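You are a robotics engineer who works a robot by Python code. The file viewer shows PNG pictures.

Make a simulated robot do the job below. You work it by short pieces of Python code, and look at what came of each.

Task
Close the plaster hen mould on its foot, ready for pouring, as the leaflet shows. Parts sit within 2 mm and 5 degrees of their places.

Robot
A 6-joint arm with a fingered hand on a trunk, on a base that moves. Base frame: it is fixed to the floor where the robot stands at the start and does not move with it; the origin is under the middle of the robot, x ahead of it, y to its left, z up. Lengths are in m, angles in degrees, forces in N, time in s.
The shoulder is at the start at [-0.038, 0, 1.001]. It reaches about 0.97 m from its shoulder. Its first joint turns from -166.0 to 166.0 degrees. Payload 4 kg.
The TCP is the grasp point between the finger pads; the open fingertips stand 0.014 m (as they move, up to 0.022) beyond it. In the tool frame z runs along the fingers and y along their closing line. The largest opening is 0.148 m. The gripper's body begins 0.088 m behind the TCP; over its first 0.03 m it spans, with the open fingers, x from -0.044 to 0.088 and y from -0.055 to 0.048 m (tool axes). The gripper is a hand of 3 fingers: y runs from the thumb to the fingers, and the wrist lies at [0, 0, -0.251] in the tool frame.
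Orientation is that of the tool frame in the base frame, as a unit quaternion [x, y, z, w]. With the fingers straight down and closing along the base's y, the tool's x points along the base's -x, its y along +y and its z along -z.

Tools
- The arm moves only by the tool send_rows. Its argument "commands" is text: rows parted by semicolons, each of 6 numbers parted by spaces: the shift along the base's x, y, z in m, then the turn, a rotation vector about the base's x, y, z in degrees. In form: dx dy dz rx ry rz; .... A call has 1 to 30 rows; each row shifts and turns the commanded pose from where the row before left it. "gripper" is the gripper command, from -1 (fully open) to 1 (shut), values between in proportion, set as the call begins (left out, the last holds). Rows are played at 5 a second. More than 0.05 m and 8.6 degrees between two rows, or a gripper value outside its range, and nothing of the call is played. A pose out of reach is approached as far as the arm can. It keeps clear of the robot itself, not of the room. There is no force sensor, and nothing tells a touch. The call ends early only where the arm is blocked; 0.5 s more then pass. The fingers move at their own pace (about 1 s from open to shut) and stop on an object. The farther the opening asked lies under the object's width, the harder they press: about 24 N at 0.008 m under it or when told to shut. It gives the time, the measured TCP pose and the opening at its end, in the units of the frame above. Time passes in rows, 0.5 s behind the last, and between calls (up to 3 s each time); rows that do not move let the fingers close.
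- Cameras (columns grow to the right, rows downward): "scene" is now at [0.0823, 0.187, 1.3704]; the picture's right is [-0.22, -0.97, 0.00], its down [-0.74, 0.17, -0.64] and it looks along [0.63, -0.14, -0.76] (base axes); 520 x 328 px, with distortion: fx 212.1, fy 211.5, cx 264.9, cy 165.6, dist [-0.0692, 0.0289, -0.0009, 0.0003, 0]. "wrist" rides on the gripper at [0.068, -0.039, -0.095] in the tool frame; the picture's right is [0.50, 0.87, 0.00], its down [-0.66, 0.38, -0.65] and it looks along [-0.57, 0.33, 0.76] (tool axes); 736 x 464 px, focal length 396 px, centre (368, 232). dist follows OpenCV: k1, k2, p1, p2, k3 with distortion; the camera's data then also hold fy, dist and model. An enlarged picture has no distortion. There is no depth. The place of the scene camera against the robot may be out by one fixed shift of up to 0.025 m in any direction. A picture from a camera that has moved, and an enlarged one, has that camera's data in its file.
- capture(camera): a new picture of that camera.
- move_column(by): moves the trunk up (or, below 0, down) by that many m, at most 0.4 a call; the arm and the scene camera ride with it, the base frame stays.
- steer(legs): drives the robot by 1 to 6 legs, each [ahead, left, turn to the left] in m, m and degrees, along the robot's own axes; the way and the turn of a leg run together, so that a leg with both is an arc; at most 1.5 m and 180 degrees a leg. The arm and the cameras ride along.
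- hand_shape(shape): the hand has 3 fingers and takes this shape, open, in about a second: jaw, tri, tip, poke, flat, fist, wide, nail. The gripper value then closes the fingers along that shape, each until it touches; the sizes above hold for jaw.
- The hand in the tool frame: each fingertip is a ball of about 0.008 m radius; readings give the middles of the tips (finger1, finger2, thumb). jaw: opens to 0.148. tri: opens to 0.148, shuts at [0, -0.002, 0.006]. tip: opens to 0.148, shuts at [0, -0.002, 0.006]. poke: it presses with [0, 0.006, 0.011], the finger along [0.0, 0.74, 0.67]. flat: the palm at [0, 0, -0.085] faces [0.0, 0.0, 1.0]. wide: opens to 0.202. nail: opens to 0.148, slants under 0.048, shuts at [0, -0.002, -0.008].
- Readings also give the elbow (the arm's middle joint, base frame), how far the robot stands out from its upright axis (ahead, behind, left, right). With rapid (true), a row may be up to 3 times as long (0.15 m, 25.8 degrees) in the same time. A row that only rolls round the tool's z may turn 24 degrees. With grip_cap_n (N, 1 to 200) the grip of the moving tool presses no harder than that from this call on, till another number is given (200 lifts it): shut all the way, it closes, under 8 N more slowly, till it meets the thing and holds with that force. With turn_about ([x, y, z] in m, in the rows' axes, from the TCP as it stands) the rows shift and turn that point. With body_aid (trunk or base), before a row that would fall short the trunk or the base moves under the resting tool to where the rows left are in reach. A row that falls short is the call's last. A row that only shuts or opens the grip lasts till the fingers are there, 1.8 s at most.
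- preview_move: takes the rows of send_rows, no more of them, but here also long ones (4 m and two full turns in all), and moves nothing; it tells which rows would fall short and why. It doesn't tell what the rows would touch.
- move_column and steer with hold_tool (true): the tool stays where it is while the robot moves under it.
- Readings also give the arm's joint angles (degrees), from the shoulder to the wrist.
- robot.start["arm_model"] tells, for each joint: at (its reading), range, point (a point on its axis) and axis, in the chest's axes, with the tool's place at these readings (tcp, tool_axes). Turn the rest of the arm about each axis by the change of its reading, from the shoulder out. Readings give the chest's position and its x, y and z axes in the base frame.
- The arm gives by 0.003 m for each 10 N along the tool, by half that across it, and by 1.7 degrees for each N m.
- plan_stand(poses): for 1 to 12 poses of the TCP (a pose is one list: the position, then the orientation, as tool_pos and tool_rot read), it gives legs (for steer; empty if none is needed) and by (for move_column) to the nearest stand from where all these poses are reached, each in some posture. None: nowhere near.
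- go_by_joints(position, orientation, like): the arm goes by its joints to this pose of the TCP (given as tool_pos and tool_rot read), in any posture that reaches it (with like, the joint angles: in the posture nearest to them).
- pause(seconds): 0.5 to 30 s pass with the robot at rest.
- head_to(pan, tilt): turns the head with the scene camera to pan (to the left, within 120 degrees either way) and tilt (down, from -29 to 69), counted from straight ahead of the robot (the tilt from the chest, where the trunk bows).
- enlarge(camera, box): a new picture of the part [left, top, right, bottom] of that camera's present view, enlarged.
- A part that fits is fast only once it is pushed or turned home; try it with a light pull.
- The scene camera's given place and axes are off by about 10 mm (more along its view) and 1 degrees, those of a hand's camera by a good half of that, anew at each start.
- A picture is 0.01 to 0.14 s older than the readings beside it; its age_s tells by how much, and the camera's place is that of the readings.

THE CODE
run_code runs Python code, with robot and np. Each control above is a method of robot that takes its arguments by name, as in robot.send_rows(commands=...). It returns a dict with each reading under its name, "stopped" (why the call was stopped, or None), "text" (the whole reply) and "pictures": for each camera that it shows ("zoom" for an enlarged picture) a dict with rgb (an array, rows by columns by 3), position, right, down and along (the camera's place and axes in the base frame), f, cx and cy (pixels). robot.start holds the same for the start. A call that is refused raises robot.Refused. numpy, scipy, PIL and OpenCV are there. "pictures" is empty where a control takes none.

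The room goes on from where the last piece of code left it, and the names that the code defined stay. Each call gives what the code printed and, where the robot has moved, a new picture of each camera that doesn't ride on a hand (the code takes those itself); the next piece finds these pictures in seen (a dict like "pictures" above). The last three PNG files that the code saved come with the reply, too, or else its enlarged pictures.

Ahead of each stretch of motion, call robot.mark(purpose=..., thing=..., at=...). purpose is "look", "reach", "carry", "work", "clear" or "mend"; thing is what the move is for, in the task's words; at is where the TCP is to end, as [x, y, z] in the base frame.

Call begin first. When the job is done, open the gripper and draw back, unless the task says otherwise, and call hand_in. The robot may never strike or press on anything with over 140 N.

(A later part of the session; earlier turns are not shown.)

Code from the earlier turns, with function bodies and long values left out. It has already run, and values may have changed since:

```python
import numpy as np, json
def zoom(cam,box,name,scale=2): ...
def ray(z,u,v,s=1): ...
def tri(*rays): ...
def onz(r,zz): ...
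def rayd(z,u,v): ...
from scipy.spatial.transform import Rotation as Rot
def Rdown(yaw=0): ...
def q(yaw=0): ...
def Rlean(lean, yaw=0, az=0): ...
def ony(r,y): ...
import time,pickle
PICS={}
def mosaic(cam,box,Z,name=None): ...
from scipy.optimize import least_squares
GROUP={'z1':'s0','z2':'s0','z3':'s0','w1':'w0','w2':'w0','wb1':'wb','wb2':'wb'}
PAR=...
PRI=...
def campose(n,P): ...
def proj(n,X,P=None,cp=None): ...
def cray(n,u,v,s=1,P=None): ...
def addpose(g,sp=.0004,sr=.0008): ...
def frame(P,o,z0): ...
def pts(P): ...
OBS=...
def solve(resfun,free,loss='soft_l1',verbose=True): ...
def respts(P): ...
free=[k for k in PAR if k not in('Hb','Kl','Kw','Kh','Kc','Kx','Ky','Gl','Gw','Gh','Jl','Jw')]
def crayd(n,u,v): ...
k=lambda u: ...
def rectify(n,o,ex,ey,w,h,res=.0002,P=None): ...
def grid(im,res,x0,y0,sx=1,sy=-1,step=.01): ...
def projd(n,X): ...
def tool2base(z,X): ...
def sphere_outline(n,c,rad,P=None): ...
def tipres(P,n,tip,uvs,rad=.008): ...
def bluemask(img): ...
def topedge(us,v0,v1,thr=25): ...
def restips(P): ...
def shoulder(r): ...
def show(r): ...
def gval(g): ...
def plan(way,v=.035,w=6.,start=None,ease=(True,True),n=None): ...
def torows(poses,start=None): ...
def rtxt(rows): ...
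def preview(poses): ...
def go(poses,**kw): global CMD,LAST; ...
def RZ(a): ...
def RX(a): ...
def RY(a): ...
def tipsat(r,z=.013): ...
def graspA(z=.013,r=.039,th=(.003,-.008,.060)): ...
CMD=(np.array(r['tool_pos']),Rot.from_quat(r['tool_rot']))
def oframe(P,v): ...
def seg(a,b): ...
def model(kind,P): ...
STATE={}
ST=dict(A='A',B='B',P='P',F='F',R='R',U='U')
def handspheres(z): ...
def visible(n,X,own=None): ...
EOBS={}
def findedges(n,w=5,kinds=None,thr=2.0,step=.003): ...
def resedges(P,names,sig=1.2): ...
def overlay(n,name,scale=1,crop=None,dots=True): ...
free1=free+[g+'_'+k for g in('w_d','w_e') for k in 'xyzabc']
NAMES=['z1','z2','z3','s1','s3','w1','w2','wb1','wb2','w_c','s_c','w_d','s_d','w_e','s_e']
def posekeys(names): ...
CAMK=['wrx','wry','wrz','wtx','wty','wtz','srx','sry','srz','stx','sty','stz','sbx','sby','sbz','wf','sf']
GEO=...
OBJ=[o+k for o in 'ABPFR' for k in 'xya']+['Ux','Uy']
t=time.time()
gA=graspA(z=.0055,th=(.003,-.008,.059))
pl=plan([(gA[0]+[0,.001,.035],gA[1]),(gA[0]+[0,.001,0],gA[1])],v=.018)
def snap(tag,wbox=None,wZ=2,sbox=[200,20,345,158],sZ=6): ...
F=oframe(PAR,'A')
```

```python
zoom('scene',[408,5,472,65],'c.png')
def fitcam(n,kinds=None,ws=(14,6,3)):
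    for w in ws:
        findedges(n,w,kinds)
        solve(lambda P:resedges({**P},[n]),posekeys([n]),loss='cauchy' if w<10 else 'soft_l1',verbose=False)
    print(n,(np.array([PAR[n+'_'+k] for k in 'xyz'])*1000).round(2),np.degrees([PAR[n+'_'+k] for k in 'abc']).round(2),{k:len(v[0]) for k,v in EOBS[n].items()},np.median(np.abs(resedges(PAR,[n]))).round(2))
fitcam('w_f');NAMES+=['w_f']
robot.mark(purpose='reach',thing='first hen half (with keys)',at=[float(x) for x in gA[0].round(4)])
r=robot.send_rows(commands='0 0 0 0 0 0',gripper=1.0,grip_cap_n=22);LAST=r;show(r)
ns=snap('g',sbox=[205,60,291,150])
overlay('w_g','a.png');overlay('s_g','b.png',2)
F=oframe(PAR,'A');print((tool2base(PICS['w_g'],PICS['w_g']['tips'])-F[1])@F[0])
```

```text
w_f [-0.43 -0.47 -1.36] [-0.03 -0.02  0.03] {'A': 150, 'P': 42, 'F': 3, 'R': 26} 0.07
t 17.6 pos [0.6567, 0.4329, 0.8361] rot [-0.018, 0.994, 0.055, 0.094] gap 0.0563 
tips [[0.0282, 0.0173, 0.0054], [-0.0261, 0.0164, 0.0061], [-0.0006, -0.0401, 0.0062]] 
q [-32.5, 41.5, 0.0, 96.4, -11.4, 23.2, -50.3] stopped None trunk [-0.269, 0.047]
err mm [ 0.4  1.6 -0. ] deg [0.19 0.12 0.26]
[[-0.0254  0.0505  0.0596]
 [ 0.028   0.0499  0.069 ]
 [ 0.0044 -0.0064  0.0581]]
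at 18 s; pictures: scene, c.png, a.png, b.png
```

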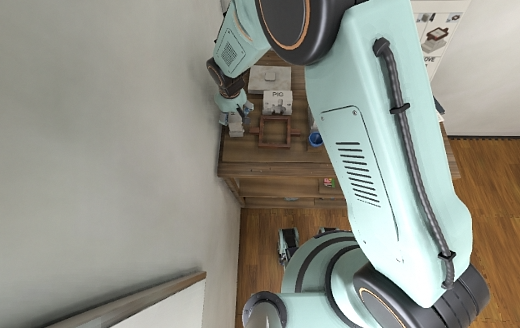

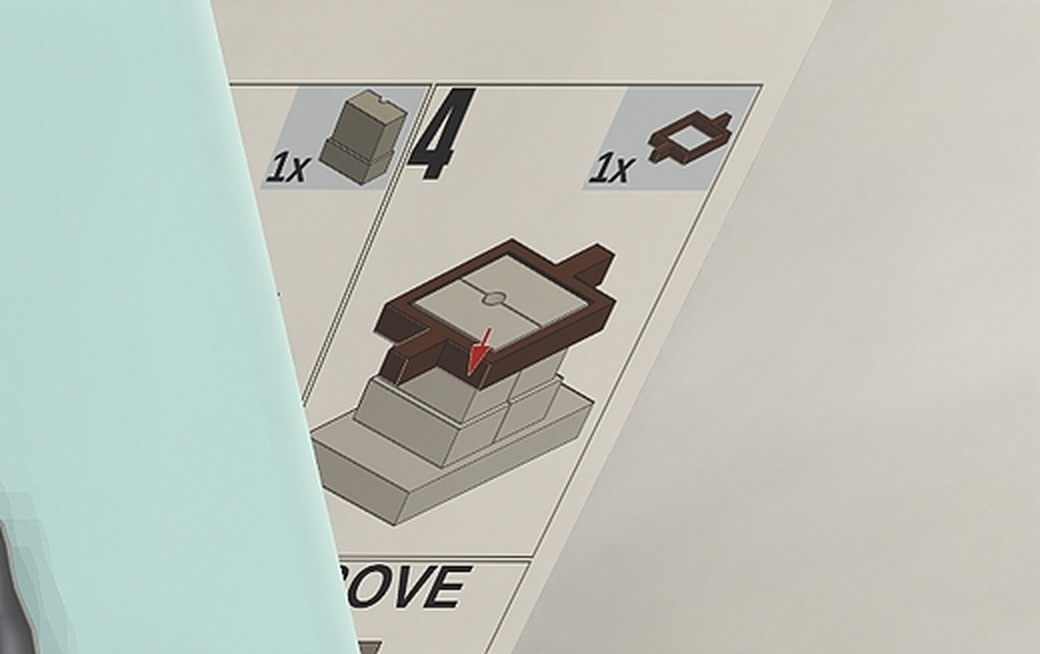

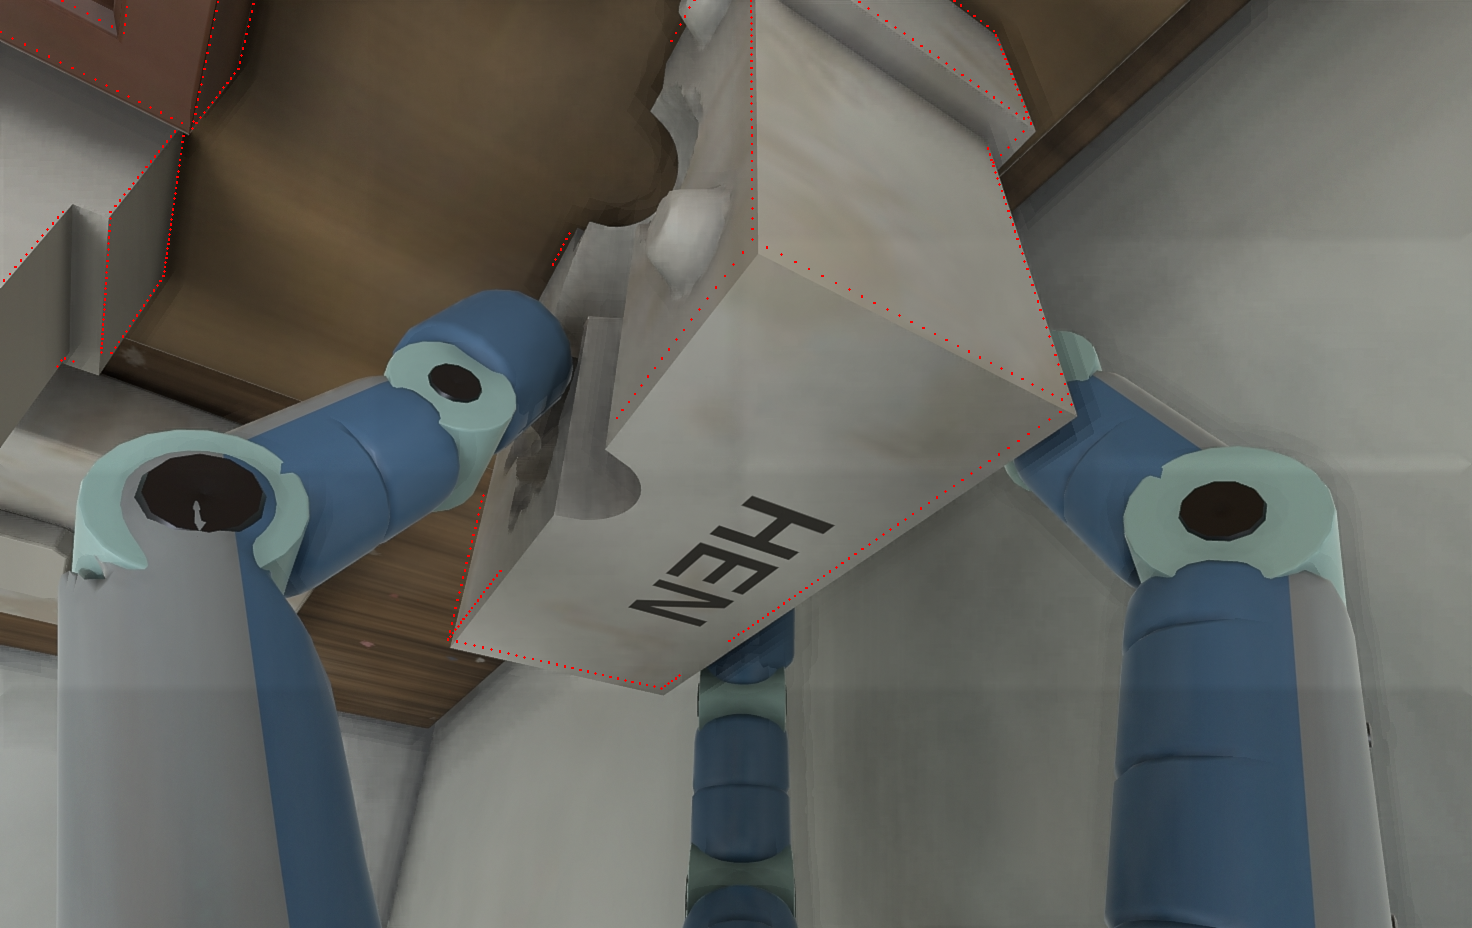

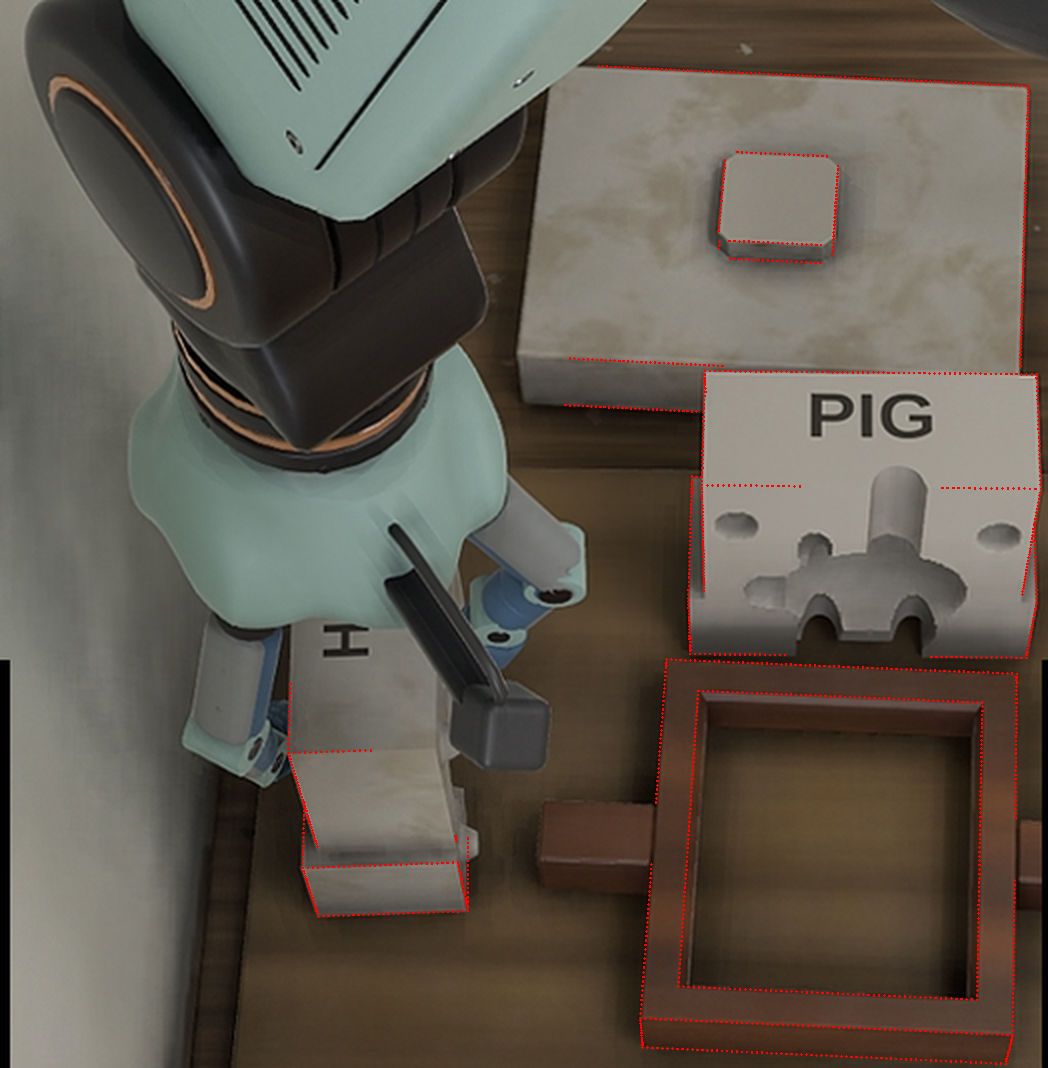

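```python
def slot(a):  # pose in the foot's frame -> base
    return Rot.from_euler('z',PAR['Fa'],degrees=True).apply(a)+np.array([PAR['Fx'],PAR['Fy'],PAR['Fz']])
robot.mark(purpose='carry',thing='first hen half (with keys)',at=[float(x) for x in slot([0,.031,.068]).round(4)])
p,R=CMD
pl=plan([(p+[0,-.001,.02],R),(p+[.012,-.005,.045],R)],v=.015)
r=go(pl)
def newpose(v,R,t):
    e=R.as_euler('xyz',degrees=True) if isinstance(R,Rot) else Rot.from_matrix(R).as_euler('xyz',degrees=True)
    PAR.update({v+'x':t[0],v+'y':t[1],v+'z_':t[2],v+'r':e[0],v+'p':e[1],v+'a':e[2]})
def k6(v): return [v+k for k in('x','y','z_','r','p','a')]
def solve(resfun,free,loss='soft_l1',verbose=True):
    x0=np.array([PAR[k] for k in free],float)
    def fun(x):
        P=dict(PAR);P.update(zip(free,x))
        return np.r_[resfun(P),[P[k]/PRI[k] for k in free if k in PRI]]
    sc=np.array([0.2 if (k[-1] in 'arp' and k[0].isupper()) else .001 for k in free])
    s=least_squares(fun,x0,x_scale=sc,loss=loss,f_scale=1.5,max_nfev=25)
    PAR.update(zip(free,map(float,s.x)))
    C=np.linalg.pinv((s.jac*sc).T@(s.jac*sc));sd=np.sqrt(np.diag(C))*sc
    if verbose: print('; '.join(f'{k}={PAR[k]:.4f}±{e:.4f}' for k,e in zip(free,sd) if k[0].isupper() or '_' not in k))
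    return s
def incam(n,v):
    o,Rc=campose(n,PAR)[:2];R,t=oframe(PAR,v);return Rc.T@R,Rc.T@(t-o)
def fromcam(n,Rt):
    o,Rc=campose(n,PAR)[:2];return Rc@Rt[0],Rc@Rt[1]+o
def fitheld(tag,kind,v,guess,ws=(16,8,4,3),cams='ws'):
    ns=[c+'_'+tag for c in cams]
    for n in ns: STATE[n][kind]=v
    newpose(v,*guess)
    for w in ws:
        for n in ns: findedges(n,w if n[0]=='w' else max(3,w//3))
        solve(lambda P:resedges(P,ns),posekeys(ns)+k6(v),loss='cauchy' if w<10 else 'soft_l1',verbose=w==ws[-1])
    for n in ns: print(n,(np.array([PAR[n+'_'+k] for k in 'xyz'])*1000).round(2),np.degrees([PAR[n+'_'+k] for k in 'abc']).round(2),{k:len(v[0]) for k,v in EOBS[n].items()},np.median(np.abs(resedges(PAR,[n]))).round(2))
fitcam('w_g');hA=incam('w_g','A')
ns=snap('h',sbox=[205,50,300,150])
fitheld('h','A','Ah',fromcam('w_h',hA))
overlay('w_h','a.png');overlay('s_h','b.png',2)
```

```text
t 19.3 pos [0.6671, 0.4245, 0.8805] rot [-0.018, 0.994, 0.055, 0.094] gap 0.0468 
tips [[0.0065, 0.0118, 0.0008], [-0.0088, 0.0106, 0.0012], [-0.0006, -0.041, 0.006]] 
q [-31.7, 37.3, 0.0, 94.9, -8.7, 28.7, -53.9] stopped None trunk [-0.269, 0.047]
err mm [-1.2 -1.8 -0.6] deg [0.19 0.12 0.26]
w_g [-0.04 -0.8  -1.59] [ 0.15 -0.06  0.09] {'A': 127, 'P': 49, 'R': 26} 0.2
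Ahx=0.6676±0.0005; Ahy=0.3938±0.0003; Ahz_=0.8128±0.0004; Ahr=-0.4213±0.3934; Ahp=-0.7414±0.4171; Aha=-0.1005±0.2331
w_h [-0.24  0.02 -0.67] [-0.1  -0.06 -0.01] {'A': 15, 'P': 81, 'F': 15} 0.08
s_h [0.01 0.08 0.03] [ 0.01 -0.01  0.  ] {'A': 57, 'P': 145, 'F': 154, 'R': 253} 0.13
at 19 s; pictures: scene, a.png, b.png
```

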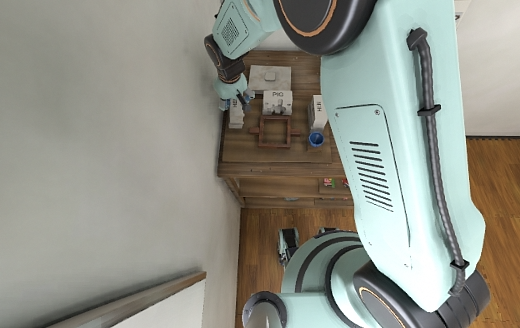

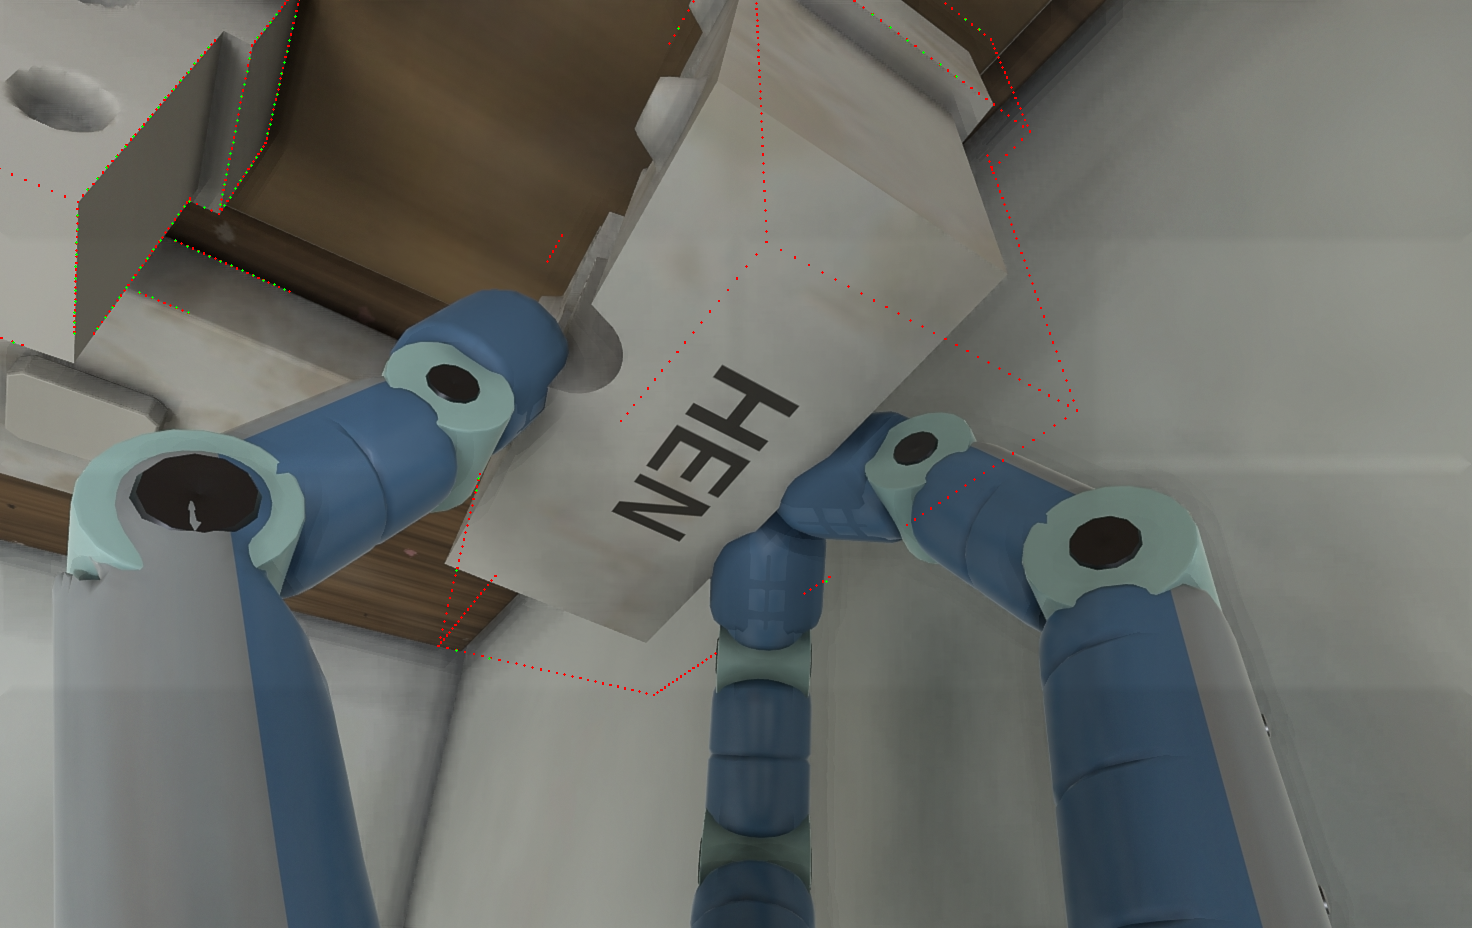

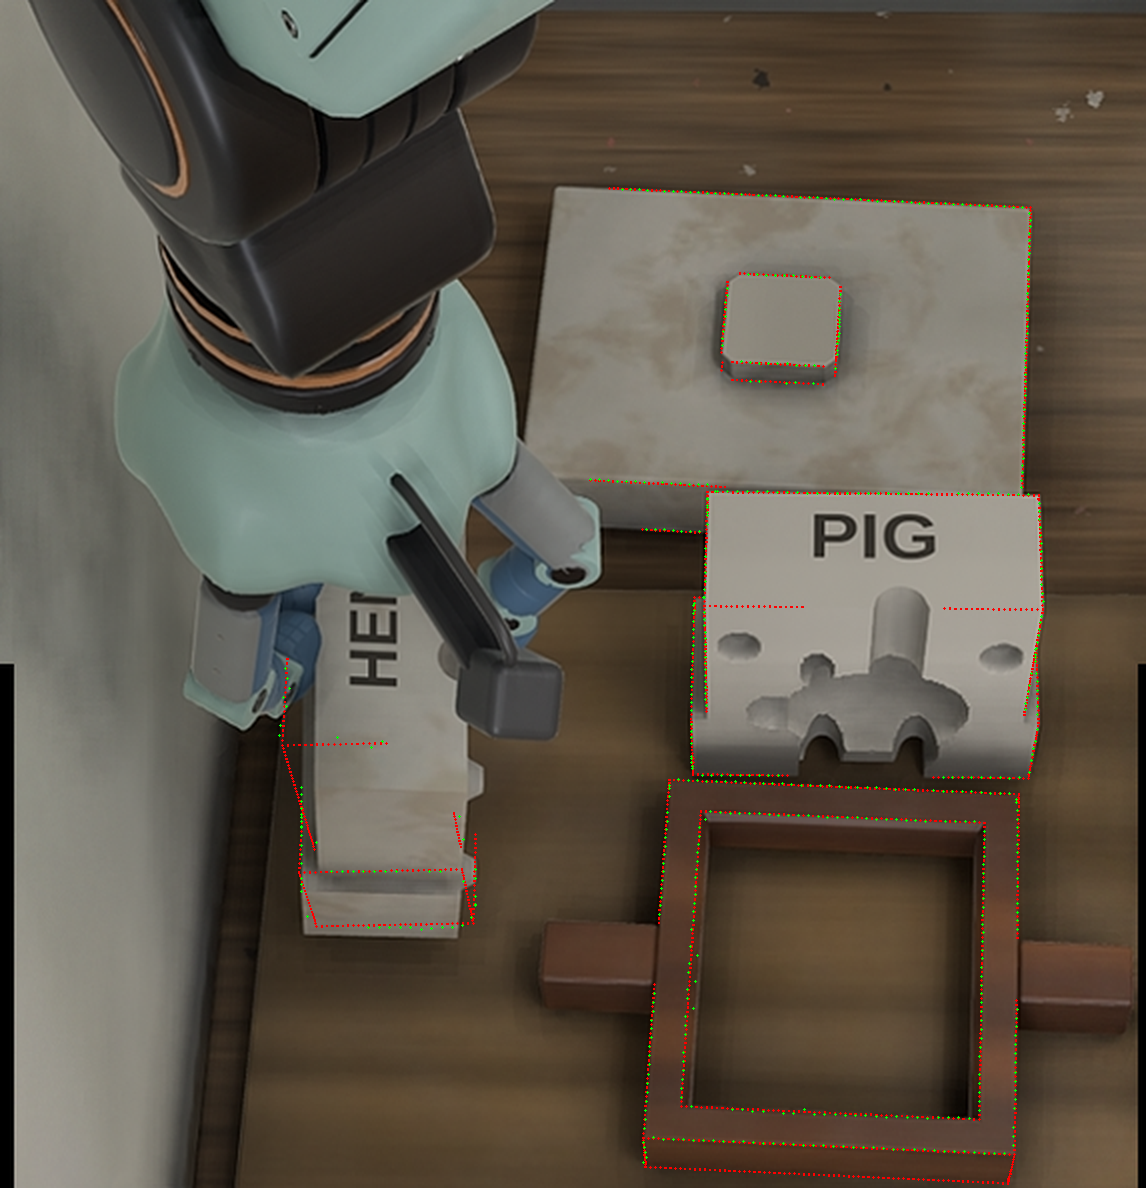

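```python
def halfpt(k,P):
    s=1 if k[2]=='f' else -1
    return np.array([s*P['L']/2,(k[1]=='b')*P['T'],P['H']]) if k[0]=='t' else np.array([s*P['Lb']/2,(k[1]=='b')*P['Tb'],0])
def fitpts(v,obs,ptf=halfpt):
    def f(P):
        R,t=oframe(P,v)
        return np.concatenate([(proj(n,R@ptf(k,P)+t,P)[0]-(np.array(uv)+.5)/s+.5)/2 for n,s,d in obs for k,uv in d.items()])
    s=solve(f,k6(v));print(np.abs(s.fun).max())
fitpts('Ah',[('w_h',1,dict(tbn=(1005,273),tfn=(717,85),tff=(445,563),tbf=(647,642))),('s_h',2,dict(tbn=(320,787),tfn=(468,794),bbn=(304,934),bfn=(457,938)))])
fitheld('h','A','Ah',oframe(PAR,'Ah'),ws=(6,3))
overlay('w_h','a.png');overlay('s_h','b.png',2)
R,t=oframe(PAR,'Ah')
print('tips in A',(tool2base(PICS['w_h'],PICS['w_h']['tips'])-t)@R)
print('bottom corners',np.array([R@halfpt(k,PAR)+t for k in('bfn','bff','bbn','bbf')]),PAR['zb'])
```

```text
Ahx=0.6782±0.0007; Ahy=0.4030±0.0008; Ahz_=0.7924±0.0004; Ahr=7.7969±0.4711; Ahp=-6.6983±0.3386; Aha=1.2936±0.2010
1.6790498451787386
Ahx=0.6776±0.0002; Ahy=0.4029±0.0001; Ahz_=0.7929±0.0002; Ahr=8.0937±0.0744; Ahp=-6.4762±0.0676; Aha=1.1886±0.0603
w_h [ 0.12 -0.05 -0.6 ] [-0.05 -0.01 -0.05] {'A': 114, 'P': 81, 'F': 14} 0.08
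s_h [-0.1   0.09  0.  ] [-0.   -0.01  0.02] {'A': 102, 'P': 148, 'F': 157, 'R': 252} 0.12
tips in A [[-0.0067  0.0456  0.0825]
 [ 0.0086  0.0447  0.0833]
 [ 0.0015 -0.0072  0.0796]]
bottom corners [[0.6229 0.4018 0.7867]
 [0.7323 0.4041 0.7991]
 [0.6212 0.4483 0.7933]
 [0.7306 0.4506 0.8057]] 0.7677779838126122
at 19 s; pictures: a.png, b.png
```

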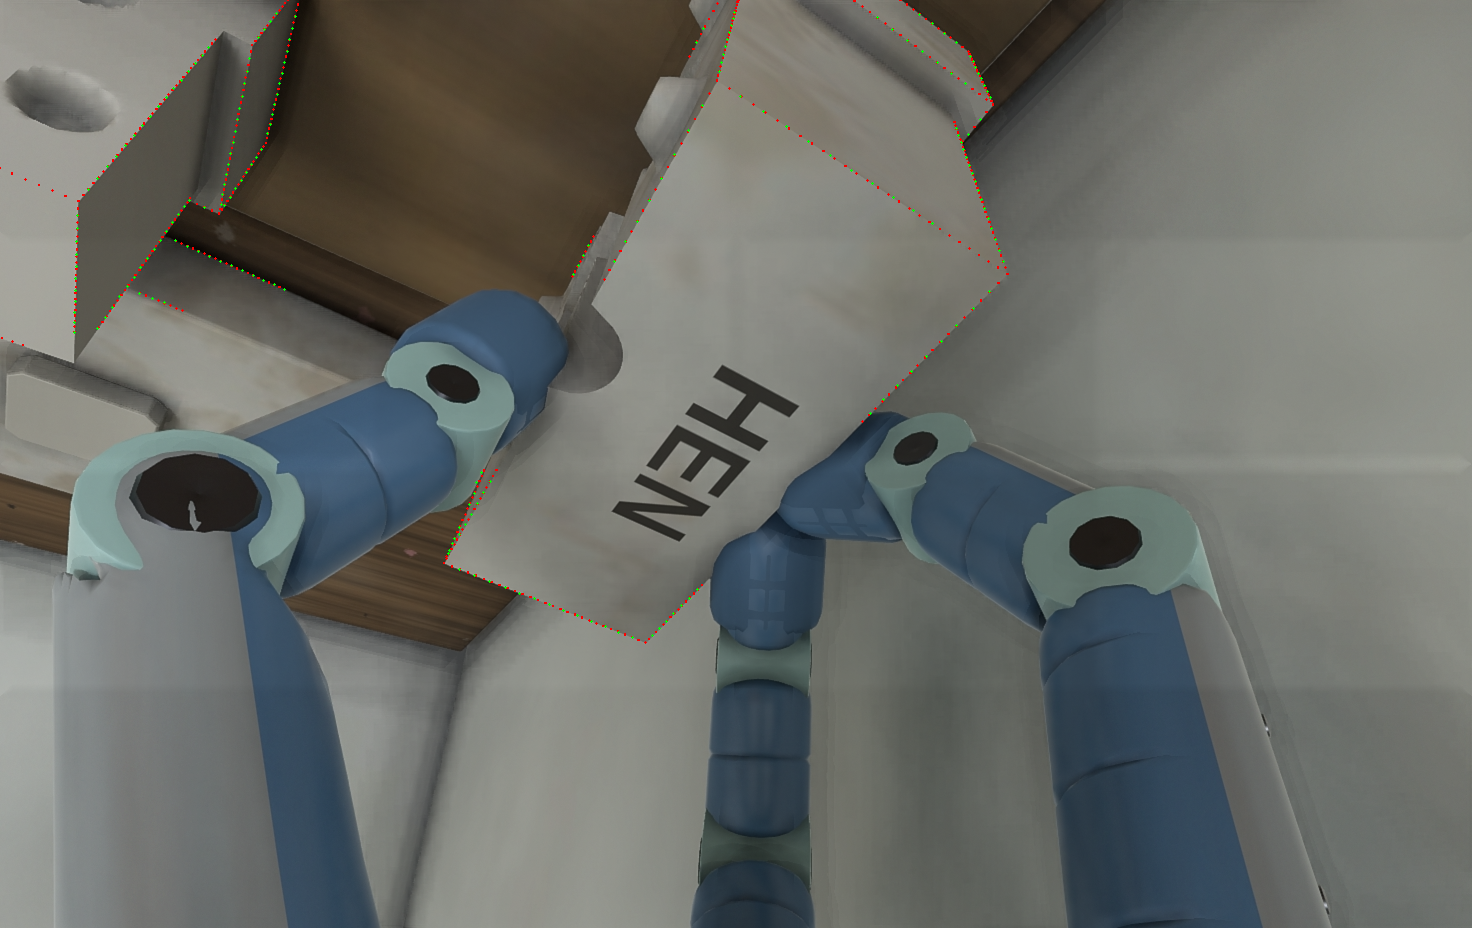

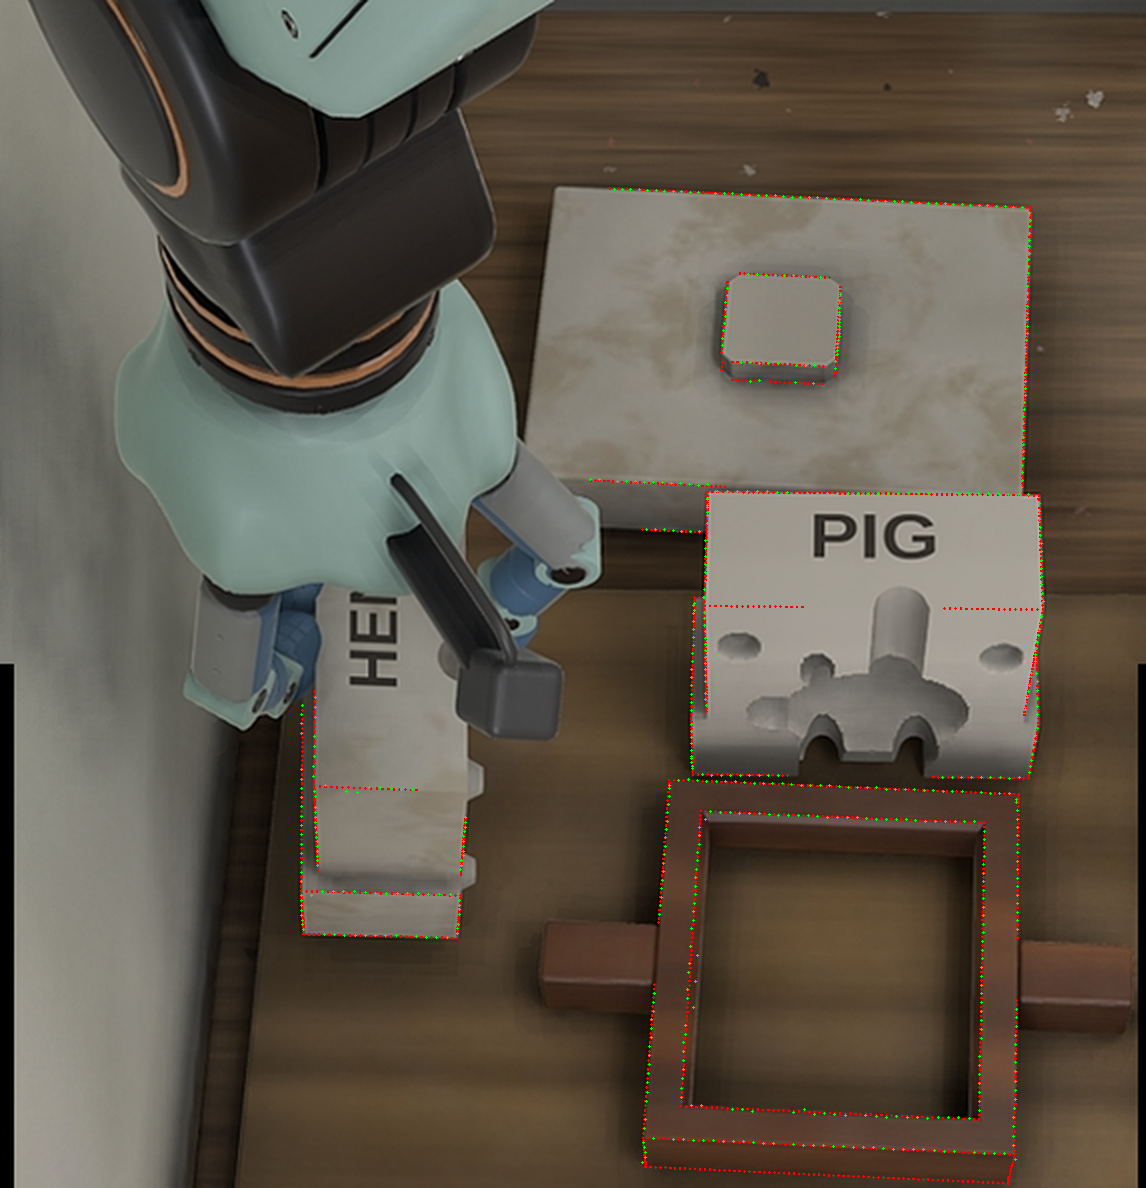

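```python
def line2d(n,uv):
    o,d=cray(n,*uv);nrm=np.array([-d[1],d[0]]);nrm/=np.linalg.norm(nrm);return nrm,nrm@o[:2]
Ls=[line2d('w_c2',(139,533)),line2d('w_c2',(122,330)),line2d('w_e',(432,775)),line2d('w_e',(401,920)),line2d('w_f',(391,920)),line2d('w_f',(415,810))]
A_=np.array([l[0] for l in Ls]);b_=np.array([l[1] for l in Ls]);c=np.linalg.lstsq(A_,b_,rcond=None)[0];print('room corner',c,A_@c-b_)
for uv in[(1014,213),(1258,0),(500,668),(432,730)]: print('bench edge',onz(cray('w_f',*uv),PAR['zt']))
for uv in[(700,630),(693,760),(682,980)]: print('wall/floor',onz(crayd('p3',k(uv[0]),k(uv[1])),0))
print('board far edge',onz(cray('w_e',275,181),PAR['zb']),onz(cray('w_e',545,310),PAR['zb']),'lug',onz(cray('w_d',1004,660),PAR['zb']+.02),onz(cray('w_d',958,700),PAR['zb']+.02))
def carry_to(v,Rt,tt,cur=None):
    """tool pose that brings held object v to pose (Rt,tt)"""
    R,t=oframe(PAR,v);D=Rt*Rot.from_matrix(R).inv();p,Rc=cur or CMD
    return D.apply(p-t)+tt,D*Rc
tgt=carry_to('Ah',Rot.from_euler('xyz',[1.5,0,1],degrees=True),np.array([.678,.388,PAR['zb']-.0005]))
print(tgt[0],tgt[1].as_matrix()[:,2],'wrist',tgt[0]-.251*tgt[1].as_matrix()[:,2],CMD[0])
```

```text
room corner [1.0647 0.476 ] [ 0.0003 -0.0002  0.0005 -0.0008 -0.0004  0.0006]
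bench edge [0.6252 0.48   0.7614]
bench edge [0.5723 0.482  0.7614]
bench edge [0.9323 0.4713 0.7614]
bench edge [1.0403 0.4692 0.7614]
wall/floor [0.4627 0.4951 0.    ]
wall/floor [0.1844 0.5007 0.    ]
wall/floor [-0.2208  0.5084  0.    ]
board far edge [0.7683 0.3213 0.7678] [0.7724 0.4138 0.7678] lug [0.6082 0.3748 0.7878] [0.6273 0.3735 0.7878]
[0.6786 0.4216 0.8526] [ 0.0785 -0.0084 -0.9969] wrist [0.6589 0.4237 1.1028] [0.6683 0.4263 0.8811]
at 19 s; pictures: none, as the robot has not moved
```

```python
robot.mark(purpose='mend',thing='first hen half (with keys), slipped in the grip',at=[float(x) for x in tgt[0].round(4)])
hA=incam('w_h','Ah')
pl=plan([(tgt[0]+[0,0,.008],tgt[1]),tgt],v=.008,w=2)
r=go(pl)
ns=snap('i',sbox=[205,50,300,150])
overlay_=None
STATE['w_i']['A']='Ai';STATE['s_i']['A']='Ai';newpose('Ai',*fromcam('w_i',hA))
overlay('w_i','c.png')
fitheld('i','A','Ai',fromcam('w_i',hA))
overlay('w_i','a.png');overlay('s_i','b.png',2)
R,t=oframe(PAR,'Ai')
print('tips in A',(tool2base(PICS['w_i'],PICS['w_i']['tips'])-t)@R)
print('bottom corners',np.array([R@halfpt(k,PAR)+t for k in('bfn','bff','bbn','bbf')]),PAR['zb'])
```

```text
t 21.3 pos [0.6779, 0.4211, 0.853] rot [-0.013, 0.999, -0.005, 0.04] gap 0.0473 
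tips [[0.0055, 0.0101, 0.001], [-0.0107, 0.0099, 0.0018], [-0.0003, -0.042, 0.006]] 
q [-31.9, 45.0, 0.0, 83.5, -10.9, 41.5, -52.1] stopped None trunk [-0.269, 0.047]
err mm [-0.7 -0.5  0.4] deg [-0.03 -0.09 -0.07]
Aix=0.6783±0.0001; Aiy=0.3862±0.0001; Aiz_=0.7678±0.0002; Air=0.6927±0.0771; Aip=0.0192±0.0889; Aia=0.0203±0.0560
w_i [ 0.54  0.15 -0.72] [ 0.02 -0.03 -0.03] {'A': 104, 'P': 76, 'F': 23, 'R': 7} 0.09
s_i [-0.07  0.05  0.  ] [ 0.   -0.01  0.01] {'A': 101, 'P': 150, 'F': 158, 'R': 252} 0.12
tips in A [[-0.0061  0.0458  0.0831]
 [ 0.0102  0.0461  0.0836]
 [ 0.0014 -0.0062  0.0798]]
bottom corners [[0.6232 0.3862 0.7678]
 [0.7333 0.3862 0.7677]
 [0.6232 0.4332 0.7683]
 [0.7333 0.4333 0.7683]] 0.7677779838126122
at 21 s; pictures: scene, c.png, a.png, b.png
```

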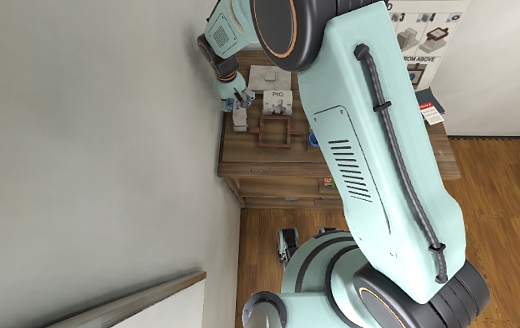

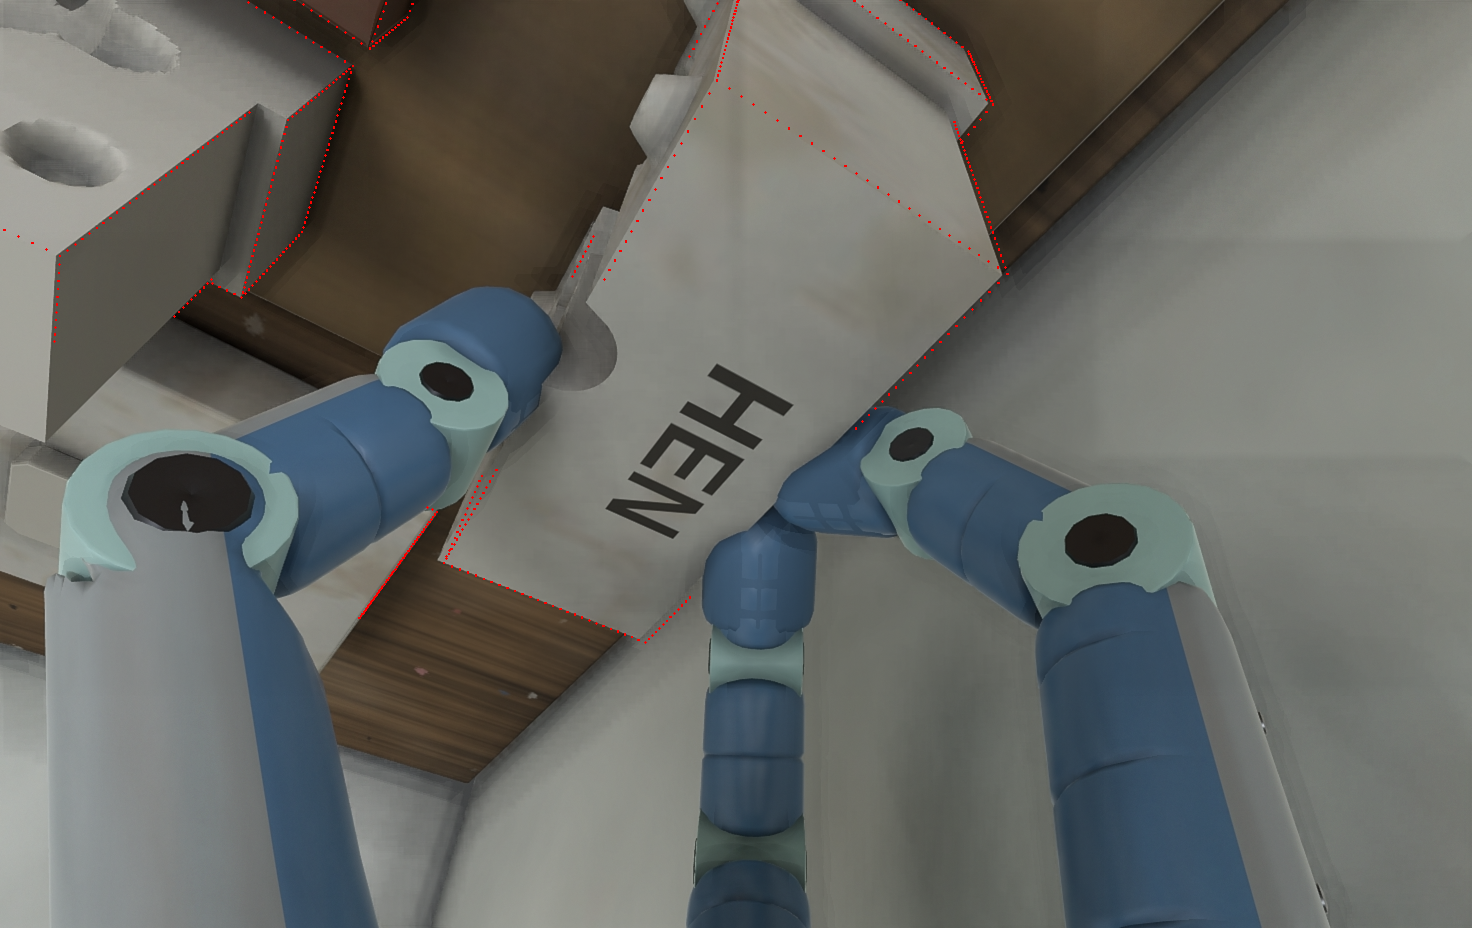

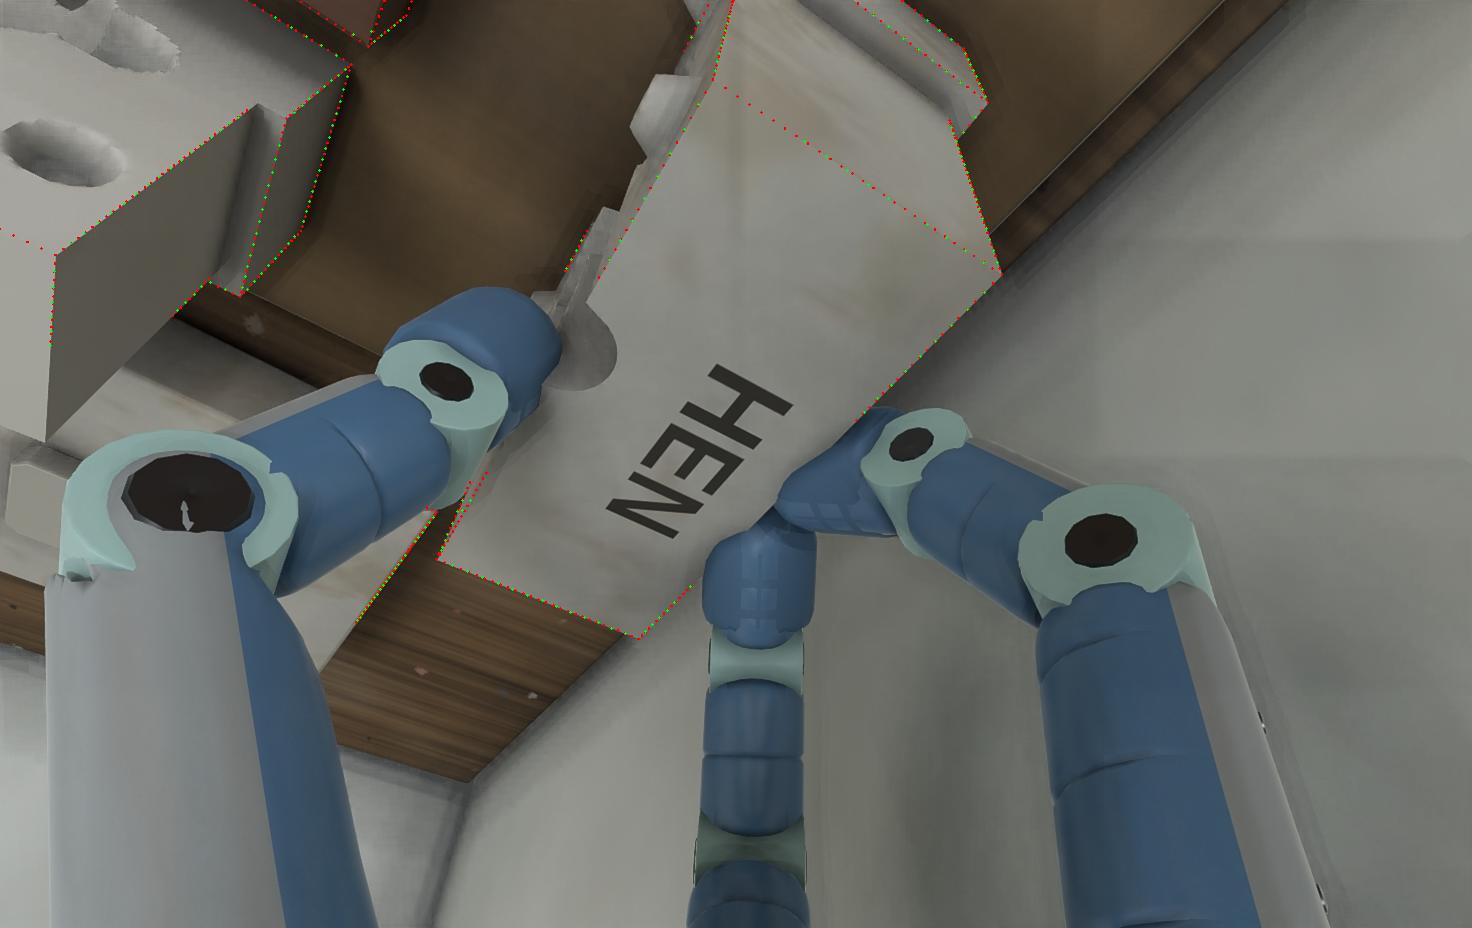

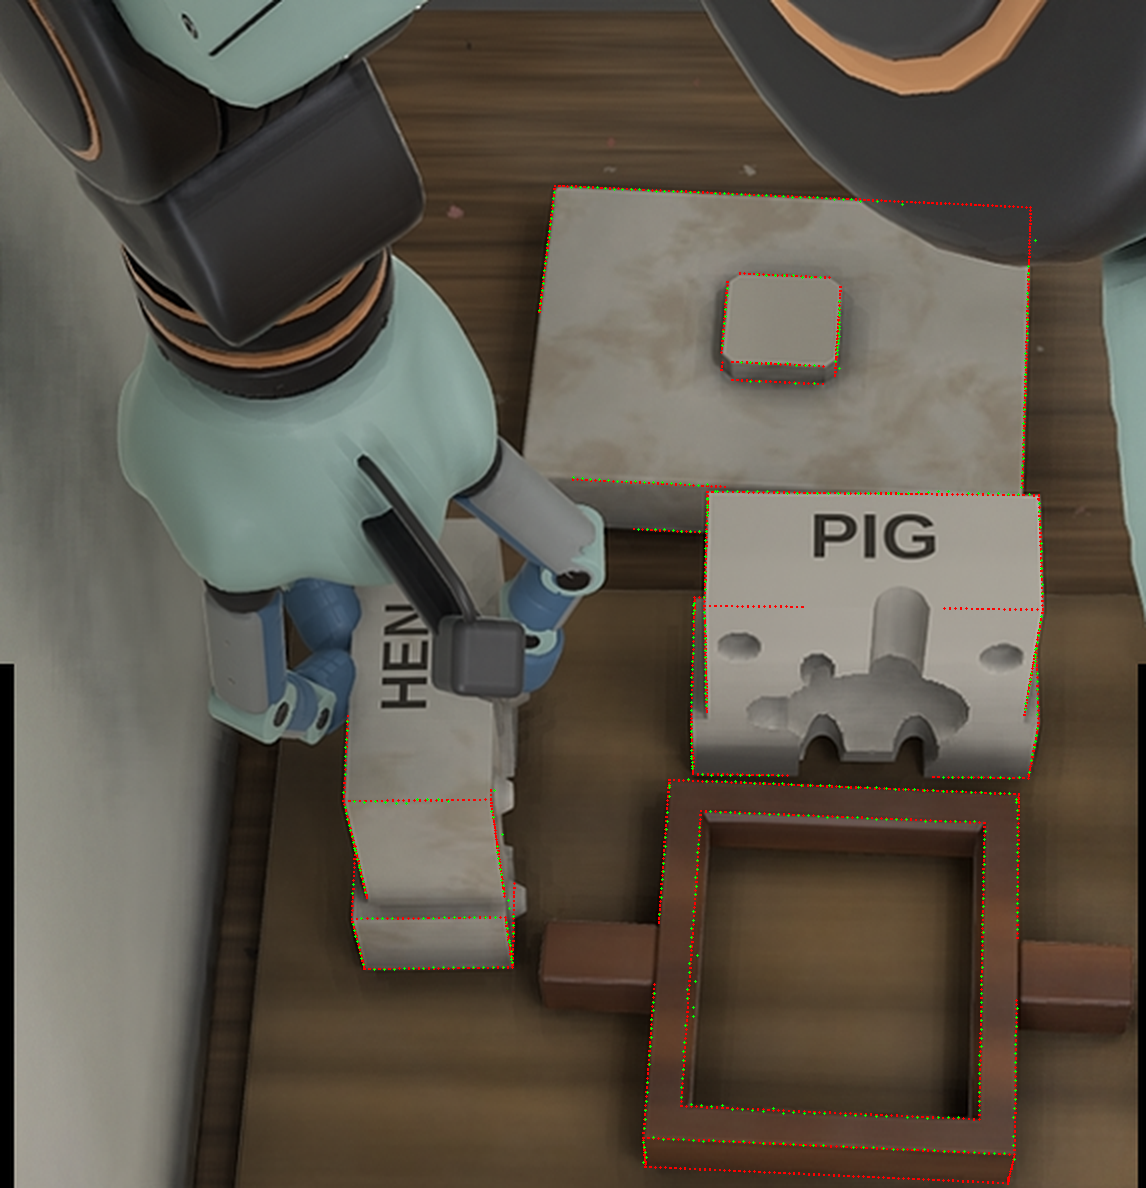

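```python
RgA=RY(-12)*Rdown(0)
def graspslab(v,Rg,r=.038,th=(.002,-.0072,.057),z=.0055):
    R,t=oframe(PAR,v);yaw=RZ(PAR[v+'a']);tt=Rg.apply(tipsat(r,z));c=np.array(th)-tt[2]
    print('tips in frame',(tt+c).round(4));return yaw.apply(c)+t,yaw*Rg
gA=graspslab('Ai',RgA);print(gA[0])
robot.mark(purpose='mend',thing='first hen half (with keys), new grip',at=[float(x) for x in gA[0].round(4)])
pl=[CMD,CMD]+plan([gA],v=.009,w=2.5)
r=go(pl,gripper=gval(.082))
hA=incam('w_i','Ai')
ns=snap('j',sbox=[205,50,300,150])
fitheld('j','A','Aj',(RZ(PAR['Aia']).as_matrix(),oframe(PAR,'Ai')[1]))
overlay('w_j','a.png')
R,t=oframe(PAR,'Aj')
print('tips in A',(tool2base(PICS['w_j'],PICS['w_j']['tips'])-t)@R)
```

```text
tips in frame [[-0.0302  0.0498  0.0502]
 [ 0.0342  0.0498  0.0638]
 [ 0.002  -0.0072  0.057 ]]
[0.6791 0.417  0.8301]
t 24.4 pos [0.6779, 0.4169, 0.829] rot [-0.003, 0.995, 0.001, 0.104] gap 0.0821 
tips [[0.0424, 0.025, 0.0056], [-0.0425, 0.0244, 0.0064], [0.0, -0.0496, 0.0056]] 
q [-32.7, 44.5, 0.0, 91.1, -21.9, 29.3, -39.8] stopped None trunk [-0.269, 0.047]
err mm [-1.2 -0.1 -1.1] deg [0.08 0.07 0.33]
Ajx=0.6781±0.0002; Ajy=0.3863±0.0001; Ajz_=0.7679±0.0002; Ajr=0.0391±0.0704; Ajp=-0.0769±0.0716; Aja=-0.0480±0.0416
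w_j [-0.02 -0.27 -2.28] [-0.09 -0.02 -0.16] {'A': 163, 'P': 44, 'F': 41, 'R': 16} 0.07
s_j [-0.1   0.11  0.14] [-0.   -0.01  0.01] {'A': 76, 'P': 153, 'F': 146, 'R': 254} 0.13
tips in A [[-0.0407  0.0554  0.0469]
 [ 0.0426  0.0554  0.0635]
 [ 0.0013 -0.0189  0.0555]]
at 24 s; pictures: scene, a.png
```

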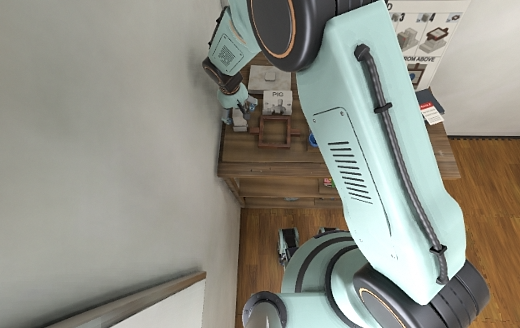

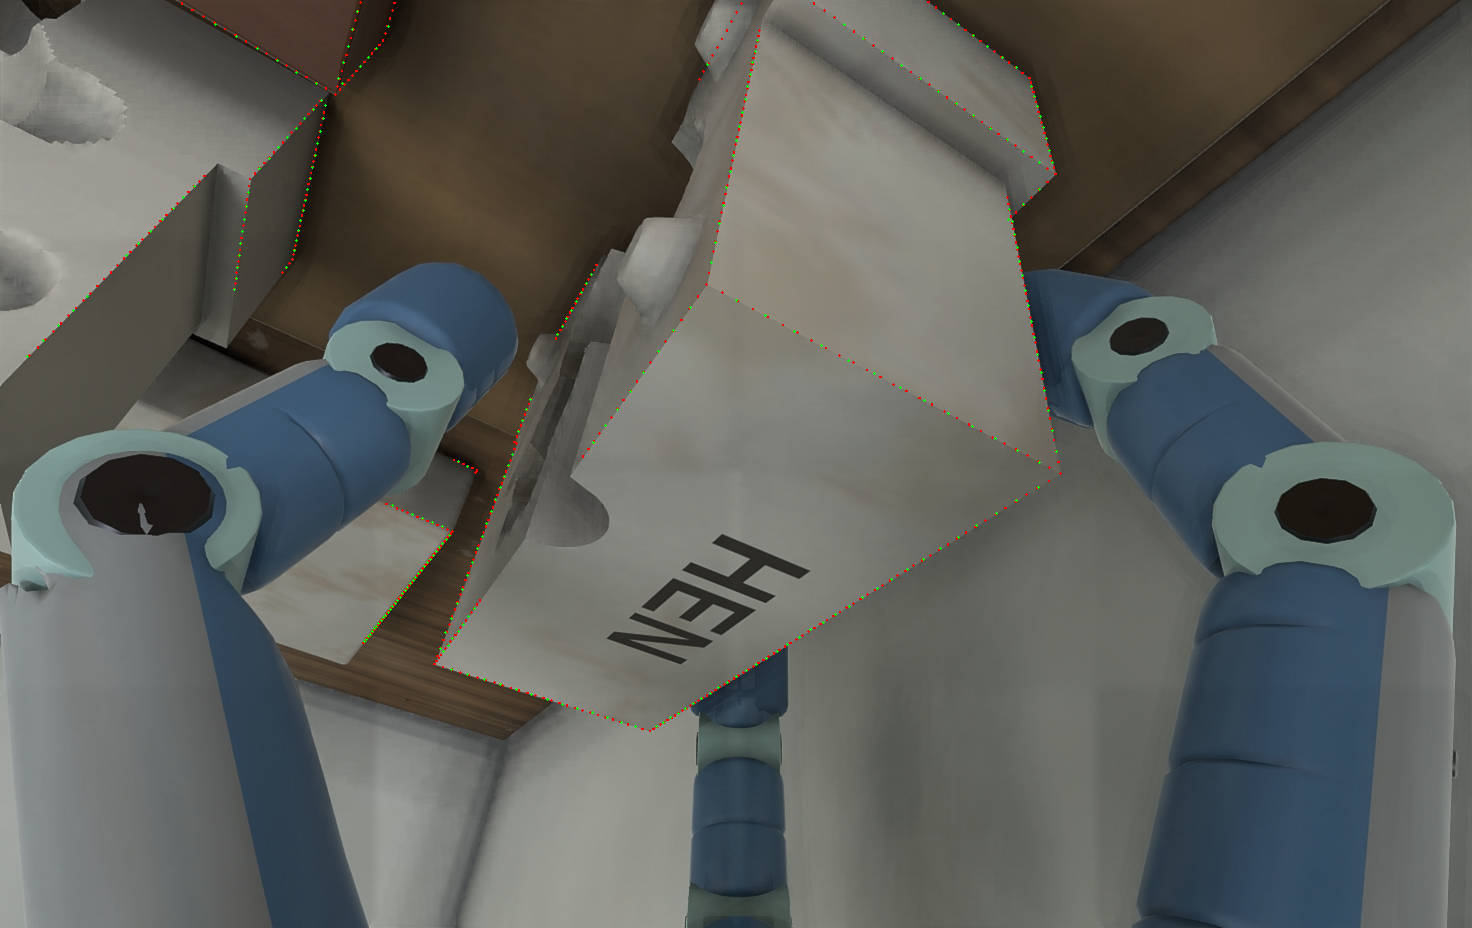

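```python
r=robot.send_rows(commands='0 0 0 0 0 0',gripper=gval(.050),grip_cap_n=200);LAST=r;show(r)
ns=snap('k',sbox=[205,50,300,150])
fitheld('k','A','Ak',oframe(PAR,'Aj'),ws=(8,4,3))
overlay('w_k','a.png')
R,t=oframe(PAR,'Ak')
print('tips in A',(tool2base(PICS['w_k'],PICS['w_k']['tips'])-t)@R)
```

```text
t 25.8 pos [0.6779, 0.418, 0.8295] rot [-0.003, 0.994, 0.001, 0.105] gap 0.0501 
tips [[0.018, 0.0147, 0.002], [-0.0179, 0.0153, 0.0032], [-0.0005, -0.0377, 0.0064]] 
q [-32.7, 44.5, 0.0, 91.0, -21.9, 29.4, -39.8] stopped None trunk [-0.269, 0.047]
err mm [-1.2  1.  -0.6] deg [ 0.08 -0.06  0.33]
Akx=0.6780±0.0002; Aky=0.3865±0.0001; Akz_=0.7678±0.0002; Akr=0.0297±0.0736; Akp=-0.0435±0.0777; Aka=0.6741±0.0467
w_k [-1.89 -0.18 -2.11] [-0.08  0.01 -0.15] {'A': 147, 'P': 56, 'F': 34, 'R': 15} 0.08
s_k [-0.08  0.09  0.11] [ 0.   -0.01  0.01] {'A': 81, 'P': 148, 'F': 152, 'R': 257} 0.12
tips in A [[-0.0168  0.0463  0.056 ]
 [ 0.0186  0.0467  0.0623]
 [ 0.0019 -0.0062  0.0555]]
at 26 s; pictures: scene, a.png
```

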